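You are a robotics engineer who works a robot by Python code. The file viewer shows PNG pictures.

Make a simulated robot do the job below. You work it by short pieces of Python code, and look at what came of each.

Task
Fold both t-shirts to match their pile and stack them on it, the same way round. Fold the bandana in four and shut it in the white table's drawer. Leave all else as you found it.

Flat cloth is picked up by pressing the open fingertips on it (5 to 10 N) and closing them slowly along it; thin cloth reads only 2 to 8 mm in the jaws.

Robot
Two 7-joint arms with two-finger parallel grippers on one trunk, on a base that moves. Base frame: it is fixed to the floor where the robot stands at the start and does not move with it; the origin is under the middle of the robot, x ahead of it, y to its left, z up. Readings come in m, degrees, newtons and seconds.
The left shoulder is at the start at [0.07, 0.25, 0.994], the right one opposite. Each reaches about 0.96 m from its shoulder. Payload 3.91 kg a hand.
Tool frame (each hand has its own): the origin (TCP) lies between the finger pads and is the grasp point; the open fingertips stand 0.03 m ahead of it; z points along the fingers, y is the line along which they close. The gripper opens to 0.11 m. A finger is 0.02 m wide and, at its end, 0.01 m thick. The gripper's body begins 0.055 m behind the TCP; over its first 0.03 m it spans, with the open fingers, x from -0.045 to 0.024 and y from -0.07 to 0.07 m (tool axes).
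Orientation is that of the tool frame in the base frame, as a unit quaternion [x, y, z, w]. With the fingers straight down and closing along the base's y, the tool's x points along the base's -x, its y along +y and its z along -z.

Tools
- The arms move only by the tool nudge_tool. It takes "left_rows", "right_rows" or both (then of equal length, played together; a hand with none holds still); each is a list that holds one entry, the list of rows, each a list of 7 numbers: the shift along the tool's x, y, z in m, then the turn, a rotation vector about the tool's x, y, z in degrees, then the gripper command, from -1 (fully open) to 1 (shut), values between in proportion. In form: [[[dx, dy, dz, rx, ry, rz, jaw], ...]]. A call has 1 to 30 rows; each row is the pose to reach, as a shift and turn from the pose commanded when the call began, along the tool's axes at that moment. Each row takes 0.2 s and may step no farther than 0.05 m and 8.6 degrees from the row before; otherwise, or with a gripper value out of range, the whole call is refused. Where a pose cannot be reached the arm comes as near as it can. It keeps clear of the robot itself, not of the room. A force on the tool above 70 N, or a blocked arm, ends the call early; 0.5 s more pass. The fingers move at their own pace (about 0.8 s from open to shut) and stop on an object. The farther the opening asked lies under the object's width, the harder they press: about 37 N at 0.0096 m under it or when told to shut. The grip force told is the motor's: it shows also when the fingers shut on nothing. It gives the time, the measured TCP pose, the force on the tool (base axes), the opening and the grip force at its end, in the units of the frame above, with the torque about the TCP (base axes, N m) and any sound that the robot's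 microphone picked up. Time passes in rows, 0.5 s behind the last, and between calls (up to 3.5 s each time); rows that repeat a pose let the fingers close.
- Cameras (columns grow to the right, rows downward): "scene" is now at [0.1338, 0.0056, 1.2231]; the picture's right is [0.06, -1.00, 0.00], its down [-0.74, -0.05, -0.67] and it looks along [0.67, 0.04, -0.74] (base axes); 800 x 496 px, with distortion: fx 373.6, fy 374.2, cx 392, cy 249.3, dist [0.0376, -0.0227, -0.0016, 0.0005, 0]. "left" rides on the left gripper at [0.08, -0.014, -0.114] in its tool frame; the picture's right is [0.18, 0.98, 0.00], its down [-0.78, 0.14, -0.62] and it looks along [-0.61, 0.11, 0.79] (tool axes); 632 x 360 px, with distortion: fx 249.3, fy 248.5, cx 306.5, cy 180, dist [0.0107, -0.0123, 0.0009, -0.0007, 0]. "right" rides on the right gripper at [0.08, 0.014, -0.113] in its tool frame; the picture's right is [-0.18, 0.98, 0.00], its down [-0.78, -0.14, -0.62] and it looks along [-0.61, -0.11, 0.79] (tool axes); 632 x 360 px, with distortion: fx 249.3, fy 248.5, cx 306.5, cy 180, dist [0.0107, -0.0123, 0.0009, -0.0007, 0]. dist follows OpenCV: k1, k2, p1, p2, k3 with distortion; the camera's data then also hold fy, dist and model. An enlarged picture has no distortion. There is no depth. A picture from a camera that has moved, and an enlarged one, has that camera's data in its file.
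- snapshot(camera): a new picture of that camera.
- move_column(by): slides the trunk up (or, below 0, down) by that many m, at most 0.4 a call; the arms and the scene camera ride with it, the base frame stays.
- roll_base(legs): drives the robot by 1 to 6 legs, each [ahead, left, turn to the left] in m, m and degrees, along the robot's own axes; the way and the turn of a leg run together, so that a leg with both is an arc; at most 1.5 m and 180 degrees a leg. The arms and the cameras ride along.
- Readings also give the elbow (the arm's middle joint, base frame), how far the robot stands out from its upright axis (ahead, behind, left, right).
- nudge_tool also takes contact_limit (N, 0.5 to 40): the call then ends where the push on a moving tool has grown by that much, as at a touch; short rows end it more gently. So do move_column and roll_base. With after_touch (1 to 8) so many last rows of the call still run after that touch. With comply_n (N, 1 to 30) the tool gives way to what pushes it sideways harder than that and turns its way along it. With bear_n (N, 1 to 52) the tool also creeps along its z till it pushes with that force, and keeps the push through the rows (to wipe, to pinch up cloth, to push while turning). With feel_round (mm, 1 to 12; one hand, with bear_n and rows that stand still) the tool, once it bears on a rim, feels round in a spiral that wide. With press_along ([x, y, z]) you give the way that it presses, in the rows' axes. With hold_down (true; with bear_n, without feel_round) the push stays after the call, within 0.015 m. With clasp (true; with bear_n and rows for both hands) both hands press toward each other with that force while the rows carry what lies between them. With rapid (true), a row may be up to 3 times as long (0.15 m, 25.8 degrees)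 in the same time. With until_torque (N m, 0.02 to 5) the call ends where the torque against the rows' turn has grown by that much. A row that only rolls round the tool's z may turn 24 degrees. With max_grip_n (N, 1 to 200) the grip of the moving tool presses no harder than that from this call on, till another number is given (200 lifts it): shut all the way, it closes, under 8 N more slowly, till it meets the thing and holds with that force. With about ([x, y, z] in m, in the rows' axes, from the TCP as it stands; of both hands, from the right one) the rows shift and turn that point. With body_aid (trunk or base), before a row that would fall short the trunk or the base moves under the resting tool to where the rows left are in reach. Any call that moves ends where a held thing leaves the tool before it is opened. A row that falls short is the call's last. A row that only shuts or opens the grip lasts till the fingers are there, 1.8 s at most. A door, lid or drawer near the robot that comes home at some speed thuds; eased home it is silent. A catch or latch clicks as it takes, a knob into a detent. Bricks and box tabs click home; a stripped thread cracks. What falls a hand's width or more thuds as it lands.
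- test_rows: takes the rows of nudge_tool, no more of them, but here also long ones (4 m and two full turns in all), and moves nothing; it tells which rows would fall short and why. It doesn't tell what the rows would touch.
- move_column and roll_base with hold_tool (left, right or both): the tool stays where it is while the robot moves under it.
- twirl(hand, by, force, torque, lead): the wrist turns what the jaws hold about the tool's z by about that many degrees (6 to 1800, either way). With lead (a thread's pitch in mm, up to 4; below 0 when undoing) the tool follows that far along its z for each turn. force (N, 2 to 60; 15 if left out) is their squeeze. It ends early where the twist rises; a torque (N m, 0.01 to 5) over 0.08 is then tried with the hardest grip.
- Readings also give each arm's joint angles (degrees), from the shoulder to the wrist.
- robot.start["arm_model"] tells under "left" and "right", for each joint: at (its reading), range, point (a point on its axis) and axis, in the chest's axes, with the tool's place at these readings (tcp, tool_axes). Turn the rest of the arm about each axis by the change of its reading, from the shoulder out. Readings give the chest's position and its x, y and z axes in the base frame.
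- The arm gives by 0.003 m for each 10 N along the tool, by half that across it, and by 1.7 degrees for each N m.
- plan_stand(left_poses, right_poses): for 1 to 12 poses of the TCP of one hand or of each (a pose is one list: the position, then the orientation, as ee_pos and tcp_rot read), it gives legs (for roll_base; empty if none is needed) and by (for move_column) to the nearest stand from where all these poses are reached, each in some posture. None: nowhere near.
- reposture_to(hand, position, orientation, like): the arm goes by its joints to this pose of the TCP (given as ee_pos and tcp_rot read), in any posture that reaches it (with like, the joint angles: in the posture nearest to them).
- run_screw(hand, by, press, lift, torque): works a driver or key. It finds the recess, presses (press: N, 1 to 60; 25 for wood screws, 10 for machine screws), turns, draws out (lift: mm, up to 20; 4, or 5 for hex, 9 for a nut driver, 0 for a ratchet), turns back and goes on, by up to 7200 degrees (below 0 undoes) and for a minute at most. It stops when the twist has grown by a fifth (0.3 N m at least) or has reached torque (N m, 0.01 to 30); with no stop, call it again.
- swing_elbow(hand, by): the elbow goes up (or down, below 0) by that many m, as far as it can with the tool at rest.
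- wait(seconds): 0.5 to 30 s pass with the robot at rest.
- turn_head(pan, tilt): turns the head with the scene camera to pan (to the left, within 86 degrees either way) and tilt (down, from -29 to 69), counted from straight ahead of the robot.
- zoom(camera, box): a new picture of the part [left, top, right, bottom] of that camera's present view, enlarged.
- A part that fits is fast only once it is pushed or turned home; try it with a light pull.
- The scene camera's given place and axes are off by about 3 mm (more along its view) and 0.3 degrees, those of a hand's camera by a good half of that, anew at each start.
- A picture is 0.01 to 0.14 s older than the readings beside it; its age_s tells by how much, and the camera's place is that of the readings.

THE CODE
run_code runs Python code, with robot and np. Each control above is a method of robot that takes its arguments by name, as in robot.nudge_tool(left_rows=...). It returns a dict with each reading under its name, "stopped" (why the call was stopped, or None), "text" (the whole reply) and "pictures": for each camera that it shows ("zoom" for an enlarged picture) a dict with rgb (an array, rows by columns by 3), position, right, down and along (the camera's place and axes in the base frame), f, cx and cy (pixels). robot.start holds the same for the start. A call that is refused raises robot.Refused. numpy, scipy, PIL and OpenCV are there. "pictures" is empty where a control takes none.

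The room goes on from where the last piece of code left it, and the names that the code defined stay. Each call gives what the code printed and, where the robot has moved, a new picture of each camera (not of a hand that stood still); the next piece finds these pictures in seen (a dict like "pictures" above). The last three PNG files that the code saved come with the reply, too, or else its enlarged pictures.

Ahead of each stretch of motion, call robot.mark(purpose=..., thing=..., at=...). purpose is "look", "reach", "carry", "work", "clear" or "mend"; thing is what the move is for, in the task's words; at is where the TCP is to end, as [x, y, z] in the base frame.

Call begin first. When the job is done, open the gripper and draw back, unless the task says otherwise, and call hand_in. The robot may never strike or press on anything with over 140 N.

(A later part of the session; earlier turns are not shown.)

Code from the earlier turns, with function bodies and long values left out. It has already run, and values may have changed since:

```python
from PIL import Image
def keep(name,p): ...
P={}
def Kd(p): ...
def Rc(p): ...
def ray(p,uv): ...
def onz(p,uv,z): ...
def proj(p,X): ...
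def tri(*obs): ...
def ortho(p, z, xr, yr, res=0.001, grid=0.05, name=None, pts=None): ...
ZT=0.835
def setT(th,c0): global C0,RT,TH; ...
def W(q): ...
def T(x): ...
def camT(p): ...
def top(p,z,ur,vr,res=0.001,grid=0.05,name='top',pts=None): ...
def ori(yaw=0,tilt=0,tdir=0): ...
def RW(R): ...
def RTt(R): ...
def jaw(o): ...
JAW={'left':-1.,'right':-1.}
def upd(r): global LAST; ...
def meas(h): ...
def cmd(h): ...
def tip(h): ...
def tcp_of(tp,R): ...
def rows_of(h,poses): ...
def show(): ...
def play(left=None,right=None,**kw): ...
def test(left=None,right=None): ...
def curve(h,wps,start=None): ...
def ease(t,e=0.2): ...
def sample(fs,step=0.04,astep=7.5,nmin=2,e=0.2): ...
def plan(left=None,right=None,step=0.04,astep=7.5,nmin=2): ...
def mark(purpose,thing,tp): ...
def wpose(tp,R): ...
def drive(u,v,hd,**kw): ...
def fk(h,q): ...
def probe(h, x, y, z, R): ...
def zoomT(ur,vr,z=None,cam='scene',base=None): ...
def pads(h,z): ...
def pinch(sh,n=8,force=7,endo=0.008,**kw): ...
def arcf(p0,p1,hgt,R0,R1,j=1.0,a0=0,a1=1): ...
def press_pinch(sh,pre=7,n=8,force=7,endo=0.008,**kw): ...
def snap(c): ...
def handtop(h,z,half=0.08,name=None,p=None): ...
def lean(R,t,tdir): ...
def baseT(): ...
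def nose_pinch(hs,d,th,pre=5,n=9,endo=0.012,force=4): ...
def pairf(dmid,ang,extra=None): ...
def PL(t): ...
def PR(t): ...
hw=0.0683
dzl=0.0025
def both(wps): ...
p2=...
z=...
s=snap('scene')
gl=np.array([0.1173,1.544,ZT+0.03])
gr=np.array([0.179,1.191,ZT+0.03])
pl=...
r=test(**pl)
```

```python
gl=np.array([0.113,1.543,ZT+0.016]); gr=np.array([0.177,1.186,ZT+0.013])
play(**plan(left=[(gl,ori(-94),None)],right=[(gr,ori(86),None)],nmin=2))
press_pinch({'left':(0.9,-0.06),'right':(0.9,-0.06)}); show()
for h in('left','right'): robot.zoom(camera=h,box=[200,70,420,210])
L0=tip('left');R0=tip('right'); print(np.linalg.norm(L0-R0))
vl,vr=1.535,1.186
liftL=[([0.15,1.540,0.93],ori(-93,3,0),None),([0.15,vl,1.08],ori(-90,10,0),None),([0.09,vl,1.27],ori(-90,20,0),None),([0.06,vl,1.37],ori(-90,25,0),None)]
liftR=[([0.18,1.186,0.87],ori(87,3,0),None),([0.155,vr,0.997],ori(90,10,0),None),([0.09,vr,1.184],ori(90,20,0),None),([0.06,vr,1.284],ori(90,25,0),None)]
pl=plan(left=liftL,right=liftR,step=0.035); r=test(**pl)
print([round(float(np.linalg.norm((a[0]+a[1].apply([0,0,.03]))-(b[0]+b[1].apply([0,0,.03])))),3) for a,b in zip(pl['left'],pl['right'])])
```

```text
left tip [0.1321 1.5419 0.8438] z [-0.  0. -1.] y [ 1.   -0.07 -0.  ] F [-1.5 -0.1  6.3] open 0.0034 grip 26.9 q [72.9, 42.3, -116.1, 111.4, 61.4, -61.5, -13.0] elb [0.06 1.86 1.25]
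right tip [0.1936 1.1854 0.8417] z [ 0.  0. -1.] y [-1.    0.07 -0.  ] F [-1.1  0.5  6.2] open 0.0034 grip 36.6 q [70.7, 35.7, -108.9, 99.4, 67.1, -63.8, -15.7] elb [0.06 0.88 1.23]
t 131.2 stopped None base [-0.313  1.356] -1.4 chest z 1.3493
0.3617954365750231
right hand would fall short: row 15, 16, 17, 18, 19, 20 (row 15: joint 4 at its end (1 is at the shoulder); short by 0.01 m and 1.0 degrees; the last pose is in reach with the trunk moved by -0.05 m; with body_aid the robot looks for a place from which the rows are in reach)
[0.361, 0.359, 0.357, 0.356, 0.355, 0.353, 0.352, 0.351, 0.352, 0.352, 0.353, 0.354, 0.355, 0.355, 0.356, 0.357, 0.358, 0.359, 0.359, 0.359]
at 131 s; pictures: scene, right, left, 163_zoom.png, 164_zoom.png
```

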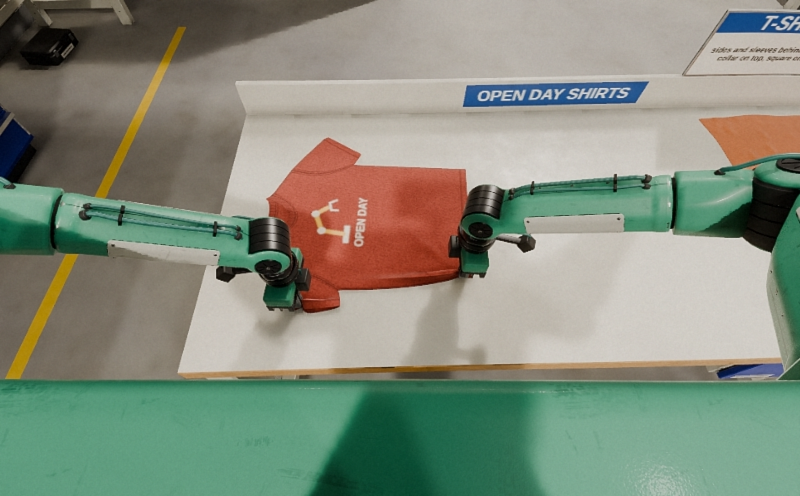

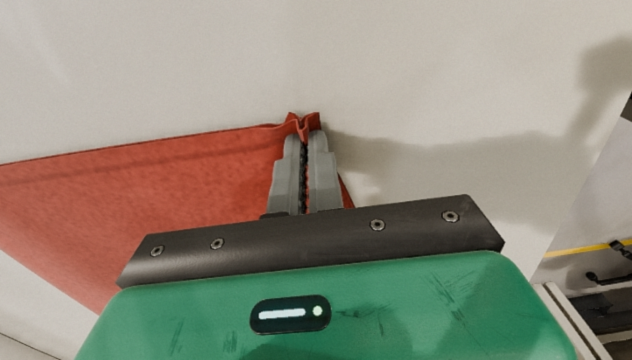

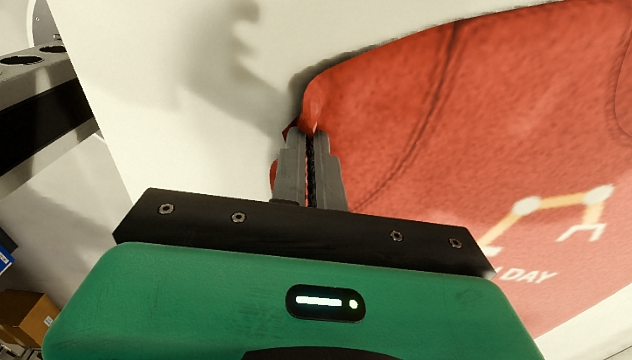

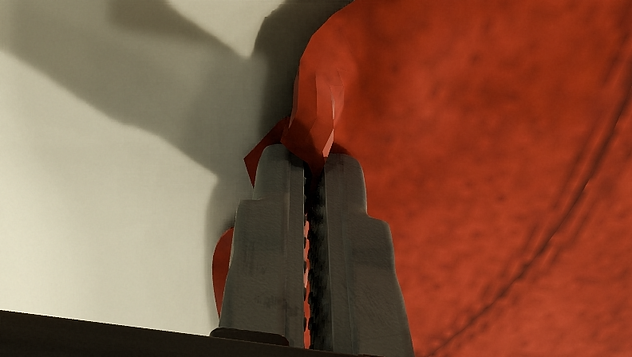

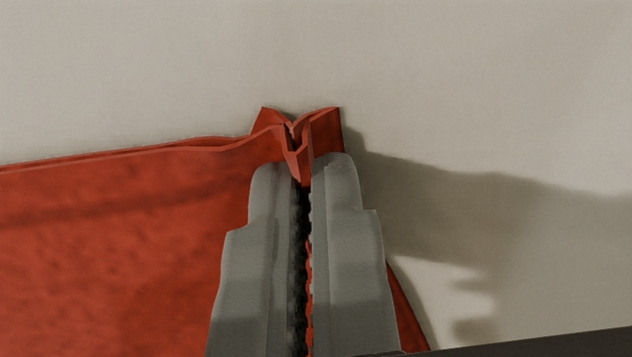

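```python
vl,vr=1.536,1.186
liftL=[([0.15,1.541,0.93],ori(-93,2,0),None),([0.15,vl+0.001,1.08],ori(-90,5,0),None),([0.10,vl,1.27],ori(-90,10,0),None),([0.065,vl,1.37],ori(-90,14,0),None)]
liftR=[([0.19,1.186,0.87],ori(87,1,0),None),([0.16,vr,0.997],ori(90,3,0),None),([0.10,vr,1.184],ori(90,5,0),None),([0.065,vr,1.284],ori(90,8,0),None)]
pl=plan(left=liftL,right=liftR,step=0.03); r=test(**pl)
print([round(float(np.linalg.norm((a[0]+a[1].apply([0,0,.03]))-(b[0]+b[1].apply([0,0,.03])))),3) for a,b in zip(pl['left'],pl['right'])])
if 'every row' in r['text']:
    mark("work","red t-shirt, turn face down",[0.065,vl,1.37])
    play(**pl); show()
```

```text
every row is in reach
[0.362, 0.361, 0.36, 0.358, 0.357, 0.356, 0.355, 0.354, 0.354, 0.353, 0.353, 0.354, 0.354, 0.355, 0.355, 0.356, 0.357, 0.357, 0.358, 0.359, 0.36, 0.36, 0.36, 0.36]
left tip [0.0643 1.5359 1.369 ] z [ 0.24 -0.   -0.97] y [0.97 0.   0.24] F [-0.3 -0.6 -0.8] open 0.0034 grip 27.1 q [125.8, 50.7, -81.1, 133.0, 117.9, -99.0, -3.0] elb [-0.01  1.9   1.51]
right tip [0.0668 1.1859 1.2834] z [ 0.13  0.   -0.99] y [-0.99  0.01 -0.13] F [ 0.   0.2 -0.5] open 0.0031 grip 36.4 q [112.3, 47.6, -83.0, 135.3, 109.7, -95.1, -1.7] elb [0.01 0.82 1.46]
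t 136.4 stopped None base [-0.313  1.356] -1.4 chest z 1.349
at 137 s; pictures: scene, right, left
```

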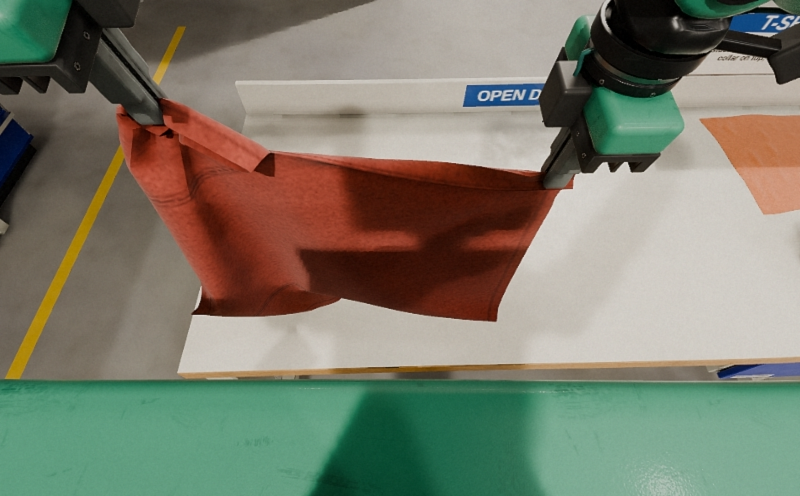

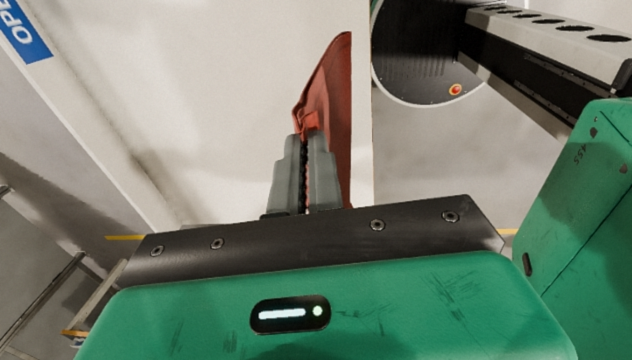

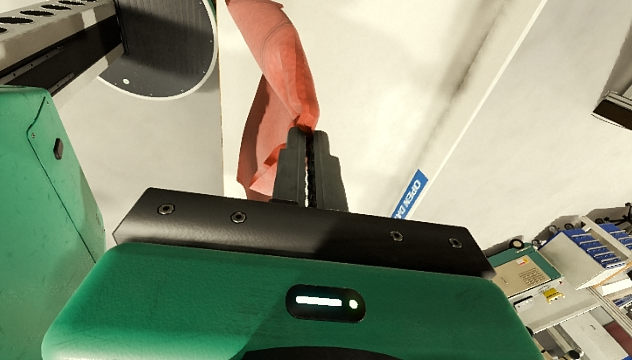

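```python
za=robot.zoom(camera='scene',box=[160,220,420,380])['pictures']['zoom']
zb=robot.zoom(camera='left',box=[170,0,400,210])['pictures']['zoom']
zc=robot.zoom(camera='right',box=[240,10,440,210])['pictures']['zoom']
print(proj(camT(seen['scene']),[[0.065,1.545,0.865],[0.065,1.45,0.92],[0.065,1.17,0.96],[0.065,1.66,1.1]]))
print(proj(camT(seen['left']),[[0.065,1.545,0.865],[0.065,1.45,0.92],[0.065,1.17,0.96]]),proj(camT(seen['right']),[[0.065,1.545,0.865],[0.065,1.17,0.96]]))
```

```text
[[291.41244957 330.45921807]
 [337.05439338 318.81010928]
 [495.73169371 306.88947273]
 [169.48970492 274.71646506]]
[[251.33166815  14.70506392]
 [251.14614761  69.31090194]
 [247.51124813 179.70182942]] [[349.29981104 177.04115001]
 [331.02272486  31.23800044]]
at 137 s; pictures: 170_zoom.png, 171_zoom.png, 172_zoom.png
```

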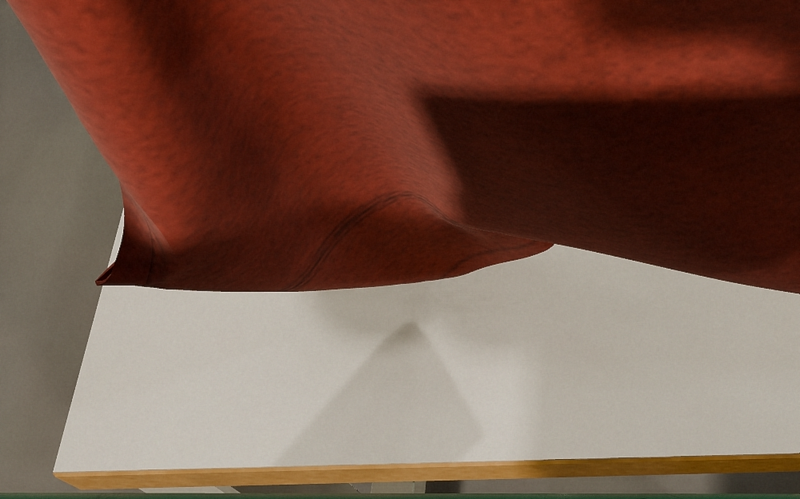

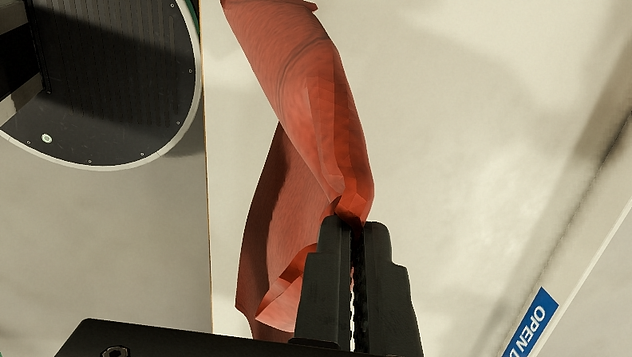

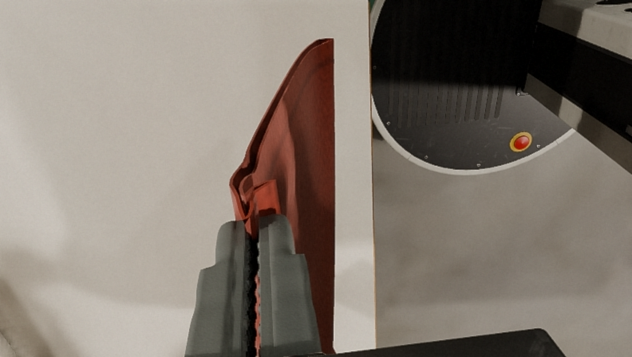

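```python
dz=0.086
def bothF(wps): return dict(left=[([u,vl,z],ori(-90,tl,0),None) for u,z,tl,tr in wps],right=[([u,vr,z-dz],ori(90,tr,0),None) for u,z,tl,tr in wps])
mark("work","red t-shirt, lay face down",[0.11,vl,1.32])
pl=plan(**bothF([(0.03,1.345,8,2),(0.028,1.328,7,2)]),step=0.015); r=test(**pl)
if 'every row' in r['text']:
    play(**pl); show()
    za=robot.zoom(camera='scene',box=[160,220,420,380])['pictures']['zoom']
```

```text
every row is in reach
left tip [0.028  1.5365 1.3275] z [ 0.12 -0.   -0.99] y [0.99 0.   0.12] F [ 0.2 -0.6 -0.5] open 0.0034 grip 27.7 q [123.4, 51.8, -82.7, 138.3, 121.8, -96.0, 0.8] elb [-0.01  1.9   1.5 ]
right tip [0.0286 1.1858 1.2418] z [ 0.04 -0.   -1.  ] y [-1.   -0.   -0.04] F [-0.1 -0.2 -0.2] open 0.0031 grip 37.5 q [108.3, 48.0, -84.6, 140.8, 110.0, -92.5, 2.3] elb [0.01 0.82 1.44]
t 138.6 stopped None base [-0.313  1.356] -1.4 chest z 1.3495
at 139 s; pictures: scene, right, left, 175_zoom.png
```

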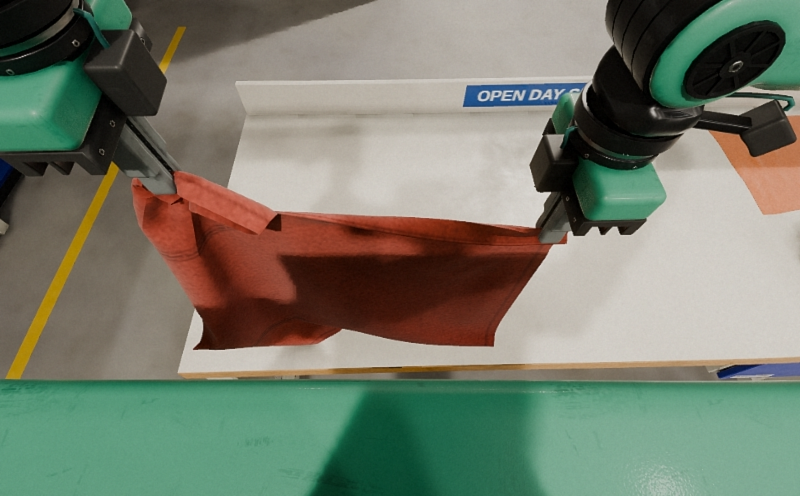

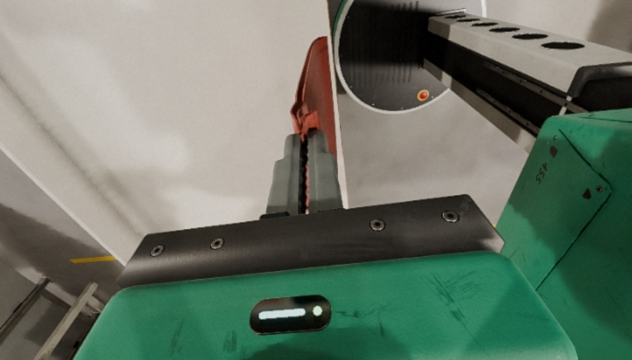

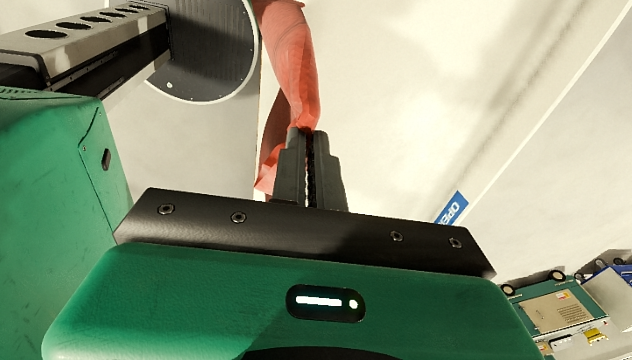

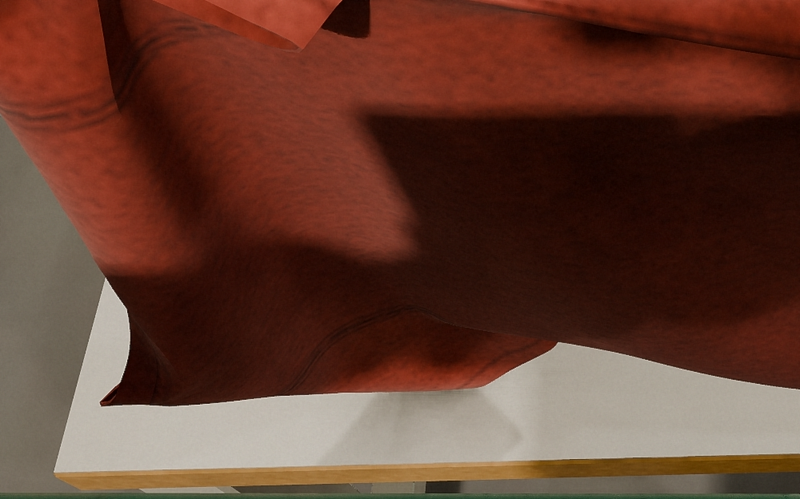

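```python
bu,bv,bh=baseT()
mark("work","red t-shirt, lay face down",[0.115,vl,1.328])
drive(bu+0.088,bv,bh); show()
za=robot.zoom(camera='scene',box=[160,220,420,380])['pictures']['zoom']
```

```text
left tip [0.1146 1.536  1.3282] z [ 0.12  0.   -0.99] y [0.99 0.   0.12] F [-0.3 -0.5 -0.5] open 0.0034 grip 27.1 q [123.4, 51.7, -82.6, 138.3, 121.8, -96.0, 0.8] elb [0.08 1.9  1.5 ]
right tip [0.114  1.1858 1.2426] z [ 0.04 -0.   -1.  ] y [-1.   -0.   -0.04] F [-0.1  0.  -0.7] open 0.0031 grip 37.0 q [108.4, 48.1, -84.5, 140.9, 110.2, -92.5, 2.4] elb [0.1  0.82 1.44]
t 140.8 stopped None base [-0.224  1.359] -1.3 chest z 1.3497
at 141 s; pictures: scene, right, left, 178_zoom.png
```

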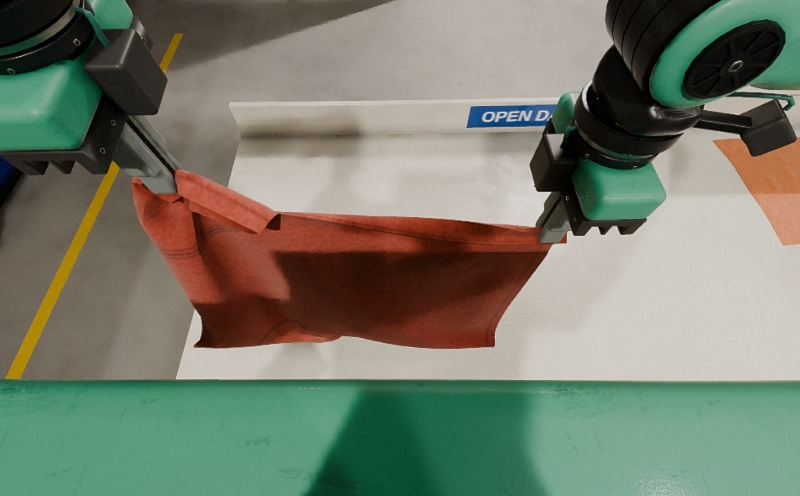

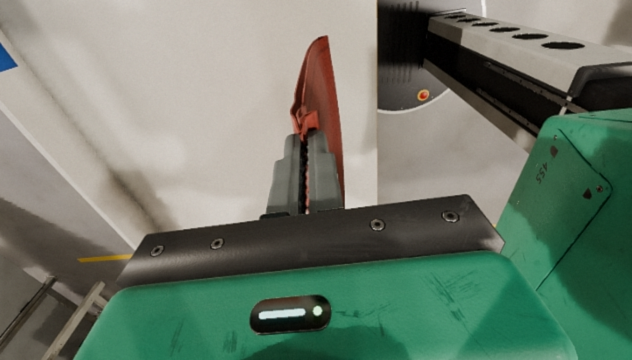

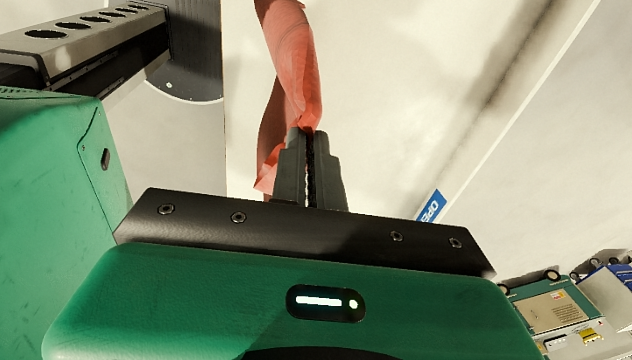

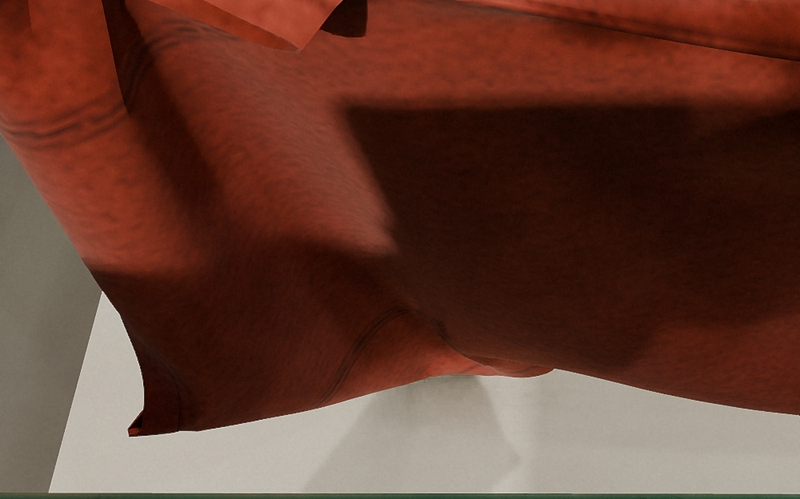

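```python
bu,bv,bh=baseT()
mark("mend","red t-shirt, lower sleeve",[-0.08,vl,1.19])
drive(bu-0.195,bv,bh); show()
za=robot.zoom(camera='scene',box=[160,220,420,380])['pictures']['zoom']
```

```text
left tip [-0.0694  1.5365  1.3263] z [ 0.12  0.   -0.99] y [0.99 0.01 0.12] F [ 0.2 -0.2 -0.4] open 0.0034 grip 27.5 q [123.2, 51.7, -82.8, 137.9, 121.6, -96.1, 0.6] elb [-0.11  1.9   1.5 ]
right tip [-0.0694  1.1863  1.2405] z [ 0.03 -0.   -1.  ] y [-1.   -0.   -0.03] F [-0.1 -0.2 -0.5] open 0.0031 grip 36.8 q [108.2, 48.1, -84.7, 140.5, 110.0, -92.6, 2.0] elb [-0.09  0.82  1.44]
t 143.0 stopped None base [-0.413  1.36 ] -1.2 chest z 1.3493
at 143 s; pictures: scene, right, left, 181_zoom.png
```

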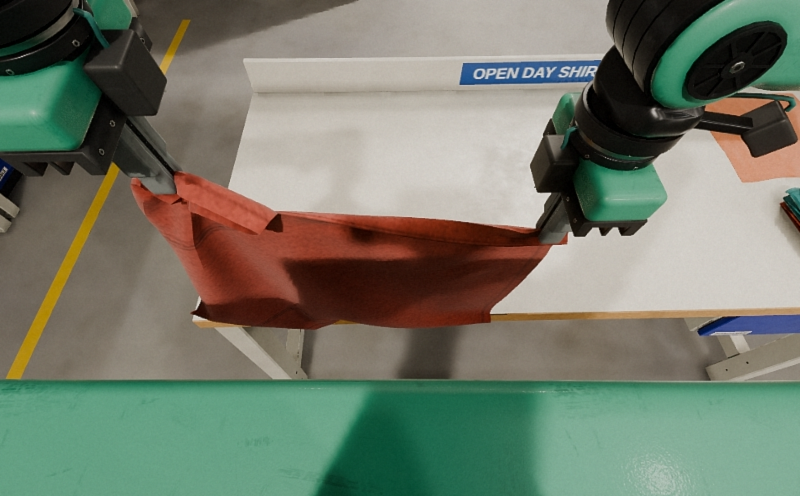

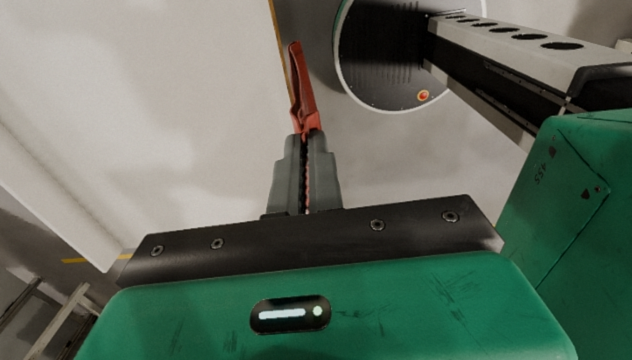

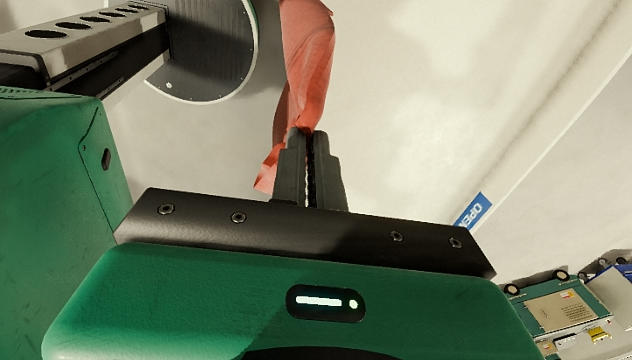

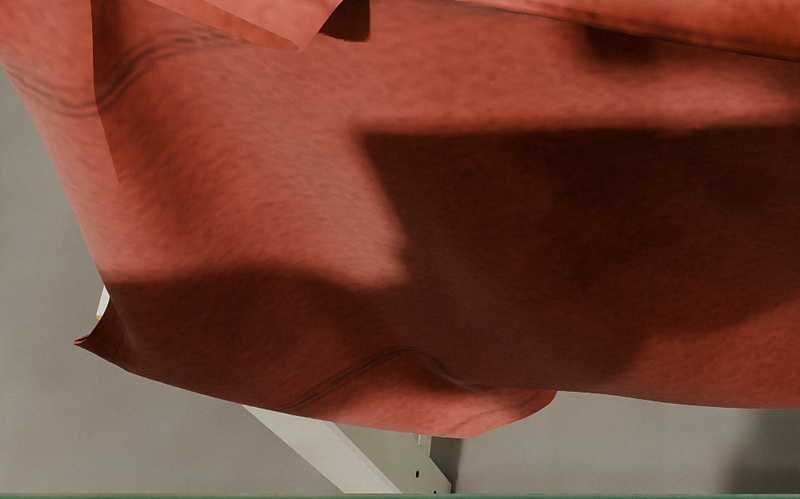

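```python
upd(robot.wait(seconds=1.0))
za=robot.zoom(camera='scene',box=[160,220,420,380])['pictures']['zoom']
zc=robot.zoom(camera='right',box=[240,10,440,210])['pictures']['zoom']
```

```text
at 148 s; pictures: scene, 184_zoom.png, 185_zoom.png
```

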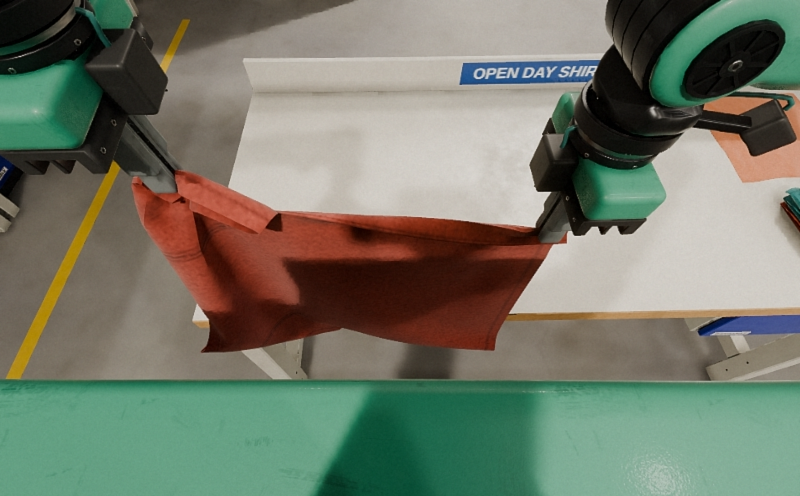

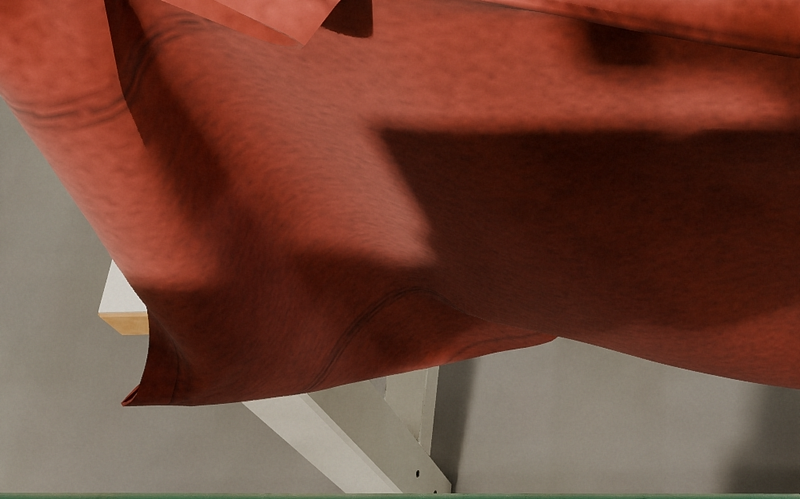

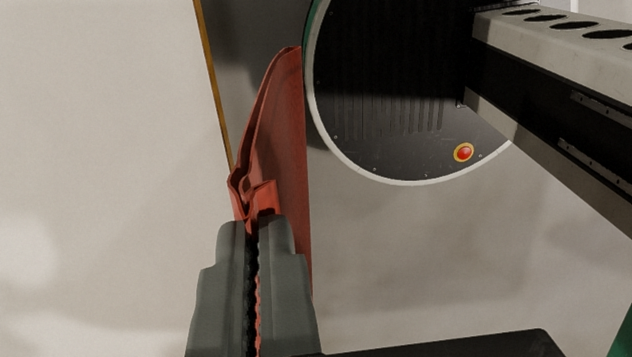

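```python
mark("work","red t-shirt, lay face down",[0.12,vl,1.197])
upd(robot.move_column(by=-0.13))
P['tmp']=snap('scene'); Image.fromarray(P['tmp']['rgb']).save('tmp.png')
bu,bv,bh=baseT()
drive(-0.235,bv,bh,contact_limit=15); show()
```

```text
left tip [0.103  1.5362 1.1978] z [ 0.12  0.   -0.99] y [0.99 0.   0.12] F [-0.2 -0.6 -0.5] open 0.0034 grip 27.7 q [123.2, 51.7, -82.6, 138.2, 121.5, -96.0, 0.7] elb [0.06 1.9  1.37]
right tip [0.1032 1.1861 1.1117] z [ 0.04 -0.   -1.  ] y [-1.   -0.   -0.04] F [ 0.1 -0.2 -0.5] open 0.0031 grip 37.4 q [108.2, 48.1, -84.7, 140.7, 109.8, -92.5, 2.2] elb [0.09 0.82 1.31]
t 155.1 stopped None base [-0.238  1.36 ] -1.0 chest z 1.22
at 155 s; pictures: scene, right, left, tmp.png
```

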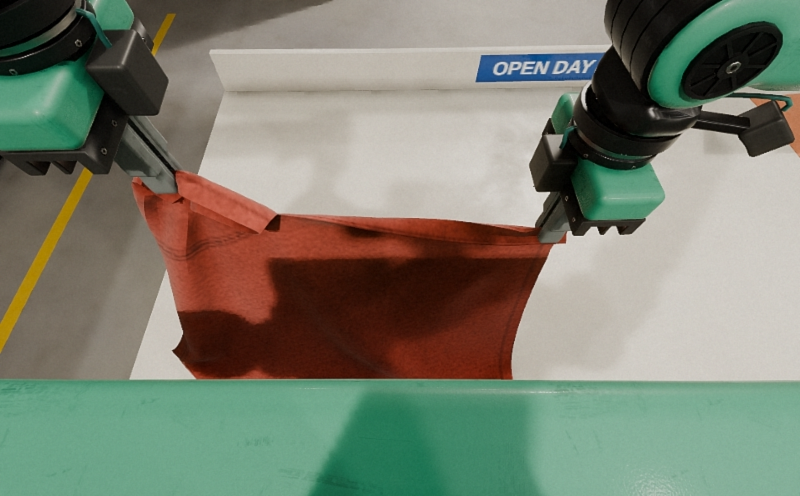

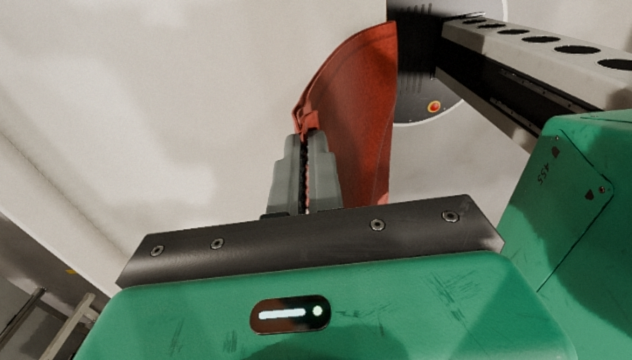

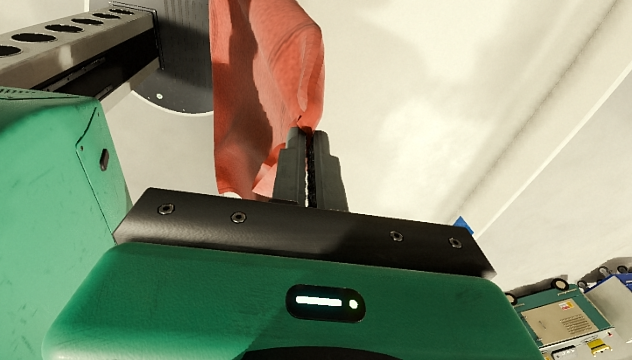

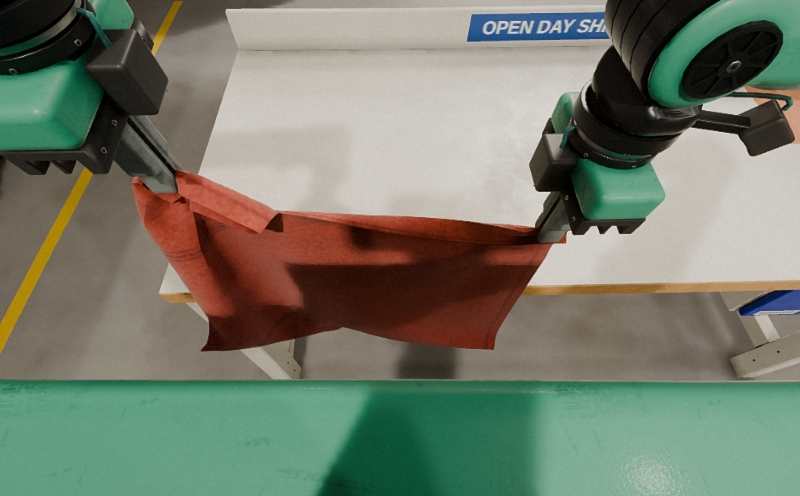

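```python
mark("work","red t-shirt, lay face down",[0.43,vl,0.99])
pl=plan(**bothF([(0.25,1.14,5,2),(0.36,1.06,2,1),(0.43,0.995,0,0)]),step=0.022); r=test(**pl)
if 'every row' in r['text']:
    play(**pl); show()
    s=snap('scene'); top(s,ZT+0.006,(-0.03,0.6),(1.05,1.78),0.001,name='t5');
```

```text
every row is in reach
left tip [0.4305 1.5362 0.9943] z [ 0. -0. -1.] y [1. 0. 0.] F [-0.1 -0.5 -0.5] open 0.0034 grip 27.6 q [94.9, 35.3, -97.8, 86.2, 94.0, -85.0, -38.2] elb [0.18 1.81 1.25]
right tip [0.4307 1.186  0.9089] z [ 0. -0. -1.] y [-1. -0. -0.] F [-0.3 -0.3  0.1] open 0.0034 grip 37.2 q [85.9, 30.0, -96.7, 81.7, 87.3, -80.5, -39.2] elb [0.18 0.92 1.19]
t 160.6 stopped None base [-0.238  1.36 ] -1.0 chest z 1.2197
at 161 s; pictures: scene, right, left, t5.png
```

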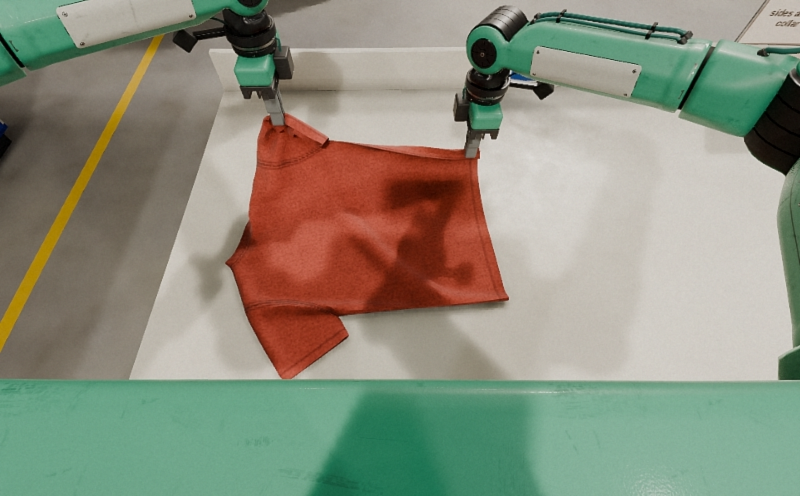

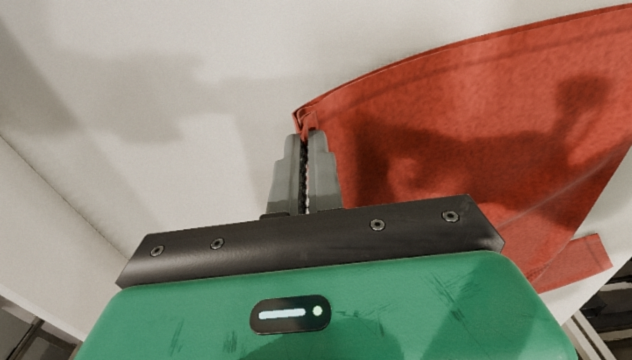

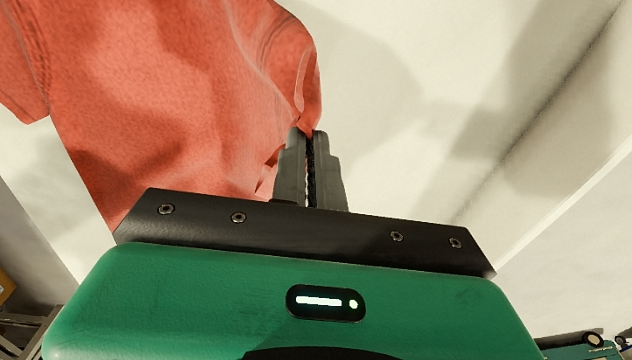

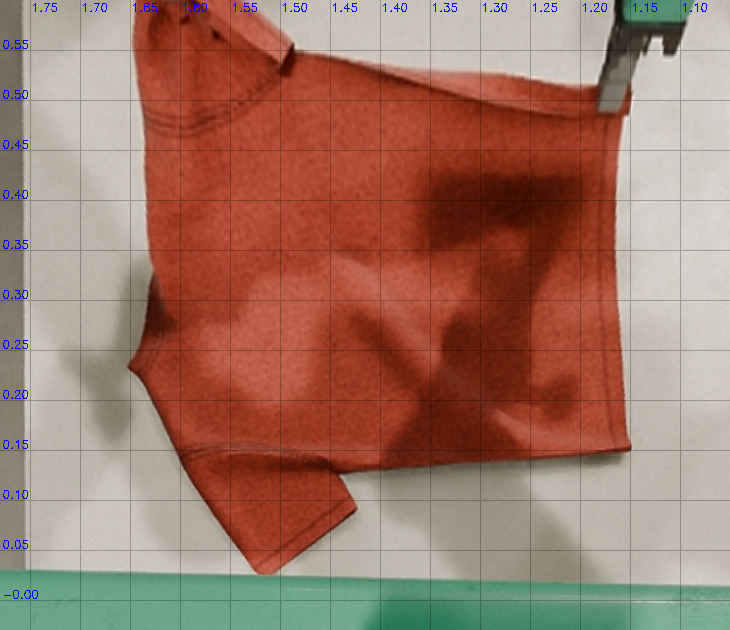

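```python
za=robot.zoom(camera='scene',box=[170,100,370,320])['pictures']['zoom']
zb=robot.zoom(camera='left',box=[130,0,400,200])['pictures']['zoom']
zc=robot.zoom(camera='right',box=[400,100,632,330])['pictures']['zoom']
```

```text
at 161 s; pictures: 195_zoom.png, 196_zoom.png, 197_zoom.png
```

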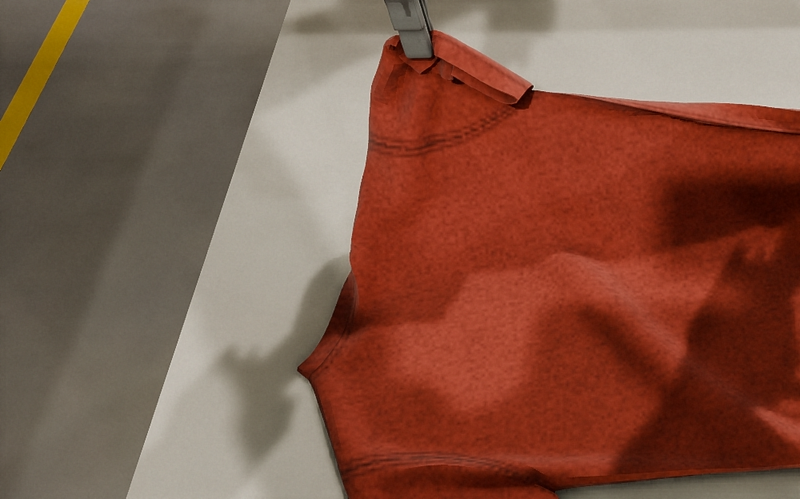

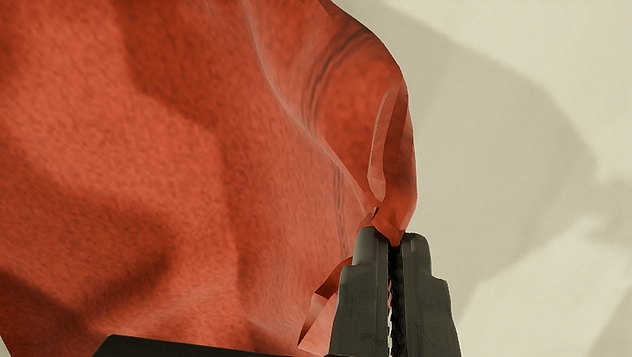

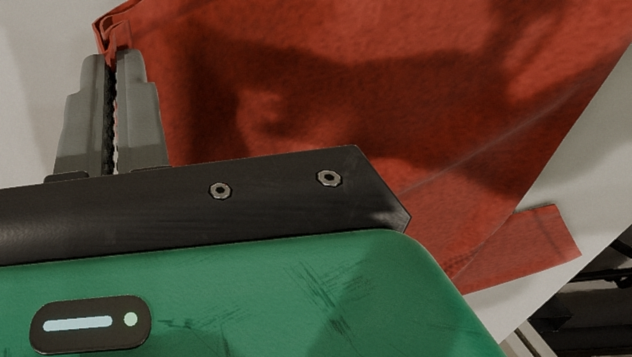

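```python
mark("mend","red t-shirt, collar curled under",[0.275,1.533,1.085])
pl=plan(left=[([0.35,1.537,1.05],ori(-87),None),([0.275,1.533,1.082],ori(-85),None)],right=[([0.365,1.185,0.964],ori(93),None),([0.303,1.183,0.996],ori(95),None)],step=0.022); r=test(**pl)
if 'every row' in r['text']:
    play(**pl); show()
    za=robot.zoom(camera='scene',box=[130,100,370,340])['pictures']['zoom']
```

```text
every row is in reach
left tip [0.2751 1.5332 1.0829] z [-0. -0. -1.] y [ 1.    0.09 -0.  ] F [-0.1 -0.6 -0.2] open 0.0034 grip 27.0 q [105.0, 46.2, -94.8, 115.3, 102.0, -90.9, -14.9] elb [0.13 1.87 1.29]
right tip [0.303  1.1835 0.9969] z [-0. -0. -1.] y [-1.   -0.09  0.  ] F [ 0.  -0.4 -0.2] open 0.0034 grip 37.2 q [93.2, 41.2, -94.2, 109.4, 91.5, -87.2, -28.1] elb [0.14 0.85 1.24]
t 163.3 stopped None base [-0.238  1.36 ] -1.0 chest z 1.2198
at 164 s; pictures: scene, right, left, 200_zoom.png
```

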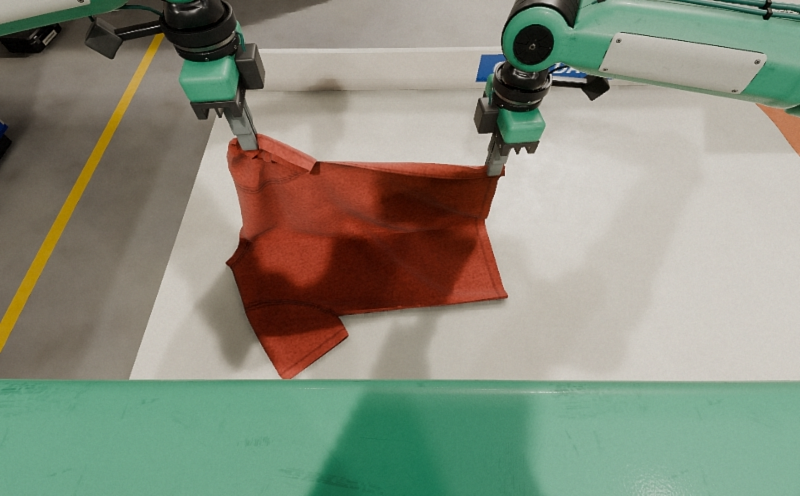

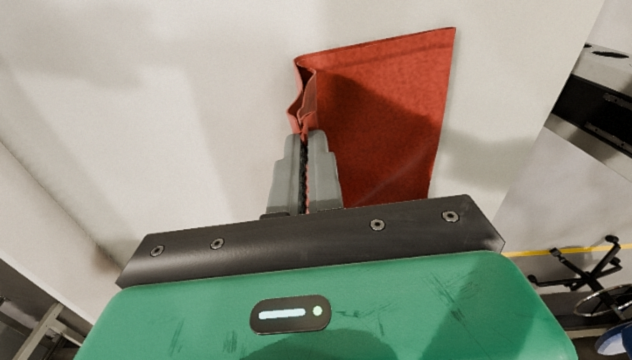

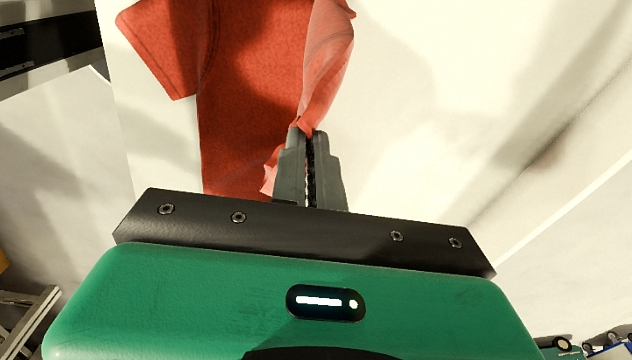

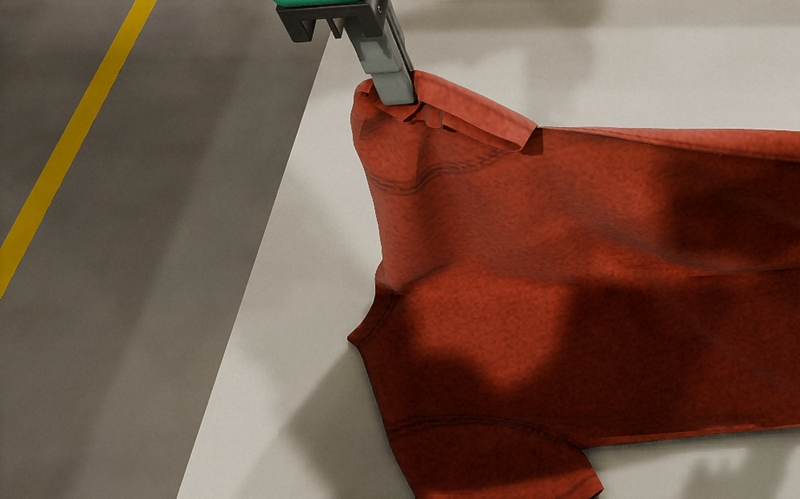

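```python
zb=robot.zoom(camera='left',box=[230,0,420,150])['pictures']['zoom']
for zz in(0.86,0.88,0.90,0.93): print(zz,onz(camT(seen['left']),(355,15),zz).round(3))
print(onz(camT(seen['scene']),(226,263),ZT+0.006),onz(camT(seen['scene']),(240,240),ZT+0.01),onz(camT(seen['scene']),(486,220),ZT+0.008),onz(camT(seen['scene']),(507.5,297),ZT+0.006),onz(camT(seen['scene']),(341,315),ZT+0.006))
```

```text
0.86 [0.318 1.599 0.86 ]
0.88 [0.315 1.6   0.88 ]
0.9 [0.311 1.6   0.9  ]
0.93 [0.306 1.601 0.93 ]
[0.23225076 1.65070588 0.841     ] [0.27925294 1.63310018 0.845     ] [0.31739302 1.16257962 0.843     ] [0.15411803 1.15005929 0.841     ] [0.12695879 1.43665449 0.841     ]
at 164 s; pictures: 202_zoom.png
```

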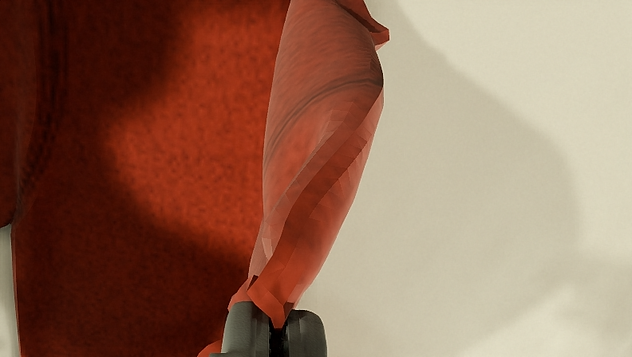

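```python
mark("mend","red t-shirt, collar curled under",[0.19,1.526,1.135])
pl=plan(left=[([0.19,1.526,1.137],ori(-85),None)],right=[([0.222,1.176,1.05],ori(95),None)],step=0.02); r=test(**pl)
if 'every row' in r['text']:
    play(**pl); show()
    za=robot.zoom(camera='scene',box=[100,120,340,360])['pictures']['zoom']
```

```text
every row is in reach
left tip [0.19   1.5251 1.1364] z [-0. -0. -1.] y [ 1.    0.09 -0.  ] F [-0.1 -0.4 -0.8] open 0.0034 grip 27.2 q [110.8, 48.3, -89.3, 126.6, 110.9, -94.5, -4.3] elb [0.11 1.89 1.32]
right tip [0.2225 1.175  1.0492] z [-0.  0. -1.] y [-1.   -0.09  0.  ] F [-0.2 -0.2  0. ] open 0.0034 grip 36.4 q [98.1, 46.9, -91.0, 123.5, 97.3, -91.0, -19.6] elb [0.11 0.82 1.26]
t 166.1 stopped None base [-0.238  1.36 ] -1.0 chest z 1.2211
at 166 s; pictures: scene, right, left, 205_zoom.png
```

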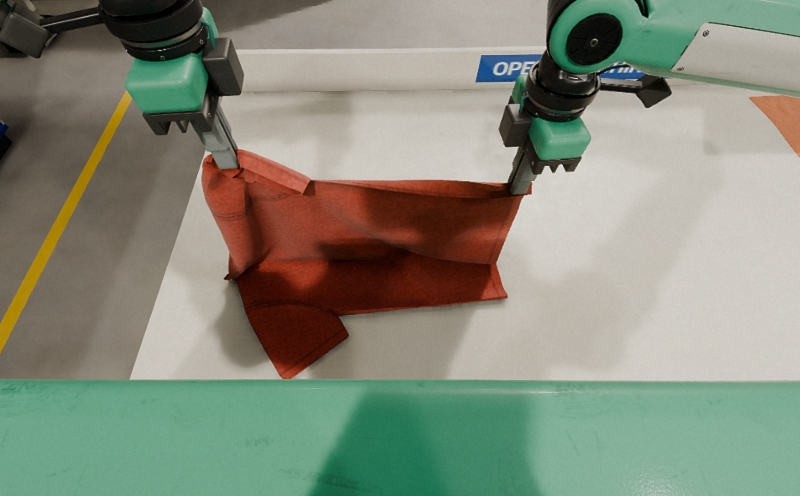

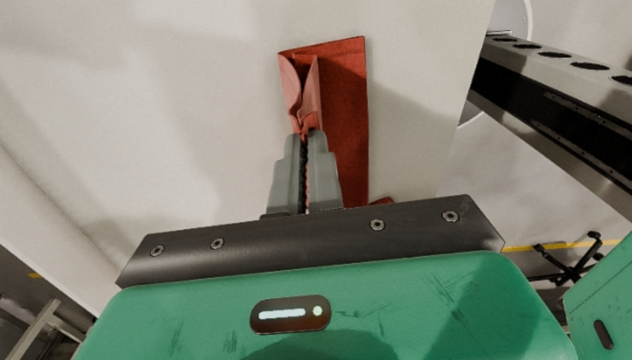

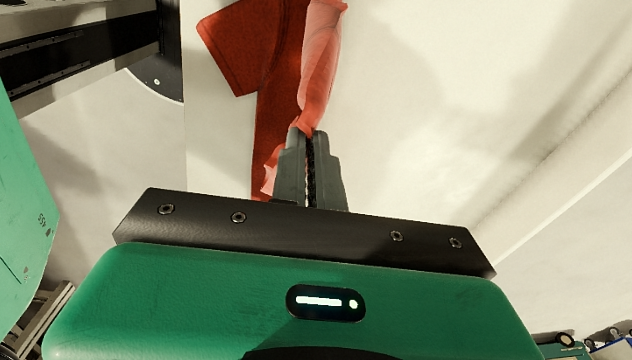

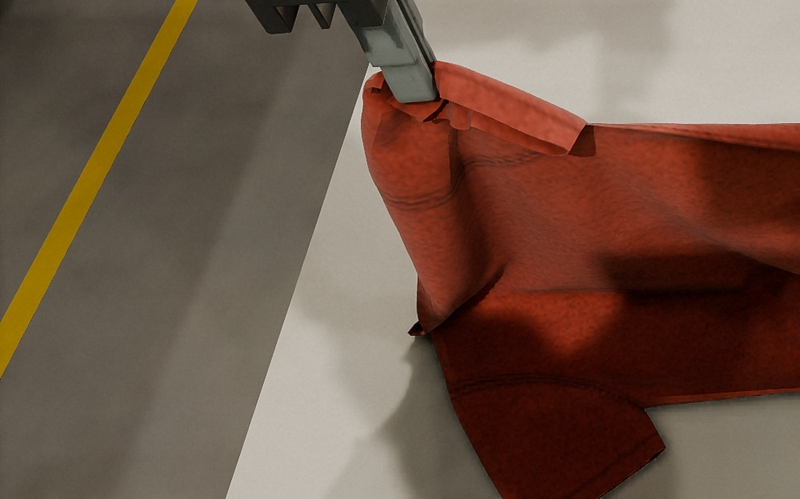

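```python
mark("mend","red t-shirt, collar curled under",[0.175,1.592,1.155])
pl=plan(left=[([0.175,1.590,1.156],ori(-35),None)],right=[([0.195,1.232,1.14],ori(95),None)],step=0.018,astep=6); r=test(**pl)
if 'every row' in r['text']:
    play(**pl); show()
    za=robot.zoom(camera='scene',box=[80,120,340,380])['pictures']['zoom']
```

```text
every row is in reach
left tip [0.1756 1.5894 1.1564] z [ 0.  0. -1.] y [0.58 0.82 0.  ] F [-0.4 -0.8 -0.2] open 0.0034 grip 28.0 q [118.8, 58.7, -93.8, 129.1, 114.4, -96.6, 37.4] elb [0.04 1.93 1.33]
right tip [0.1949 1.2326 1.1406] z [-0.  0. -1.] y [-1.   -0.09  0.  ] F [-0.2  0.1 -0.5] open 0.0034 grip 37.5 q [106.8, 38.1, -84.7, 121.8, 109.5, -96.0, -11.3] elb [0.13 0.87 1.32]
t 170.0 stopped None base [-0.238  1.36 ] -1.0 chest z 1.2197
at 170 s; pictures: scene, right, left, 209_zoom.png
```

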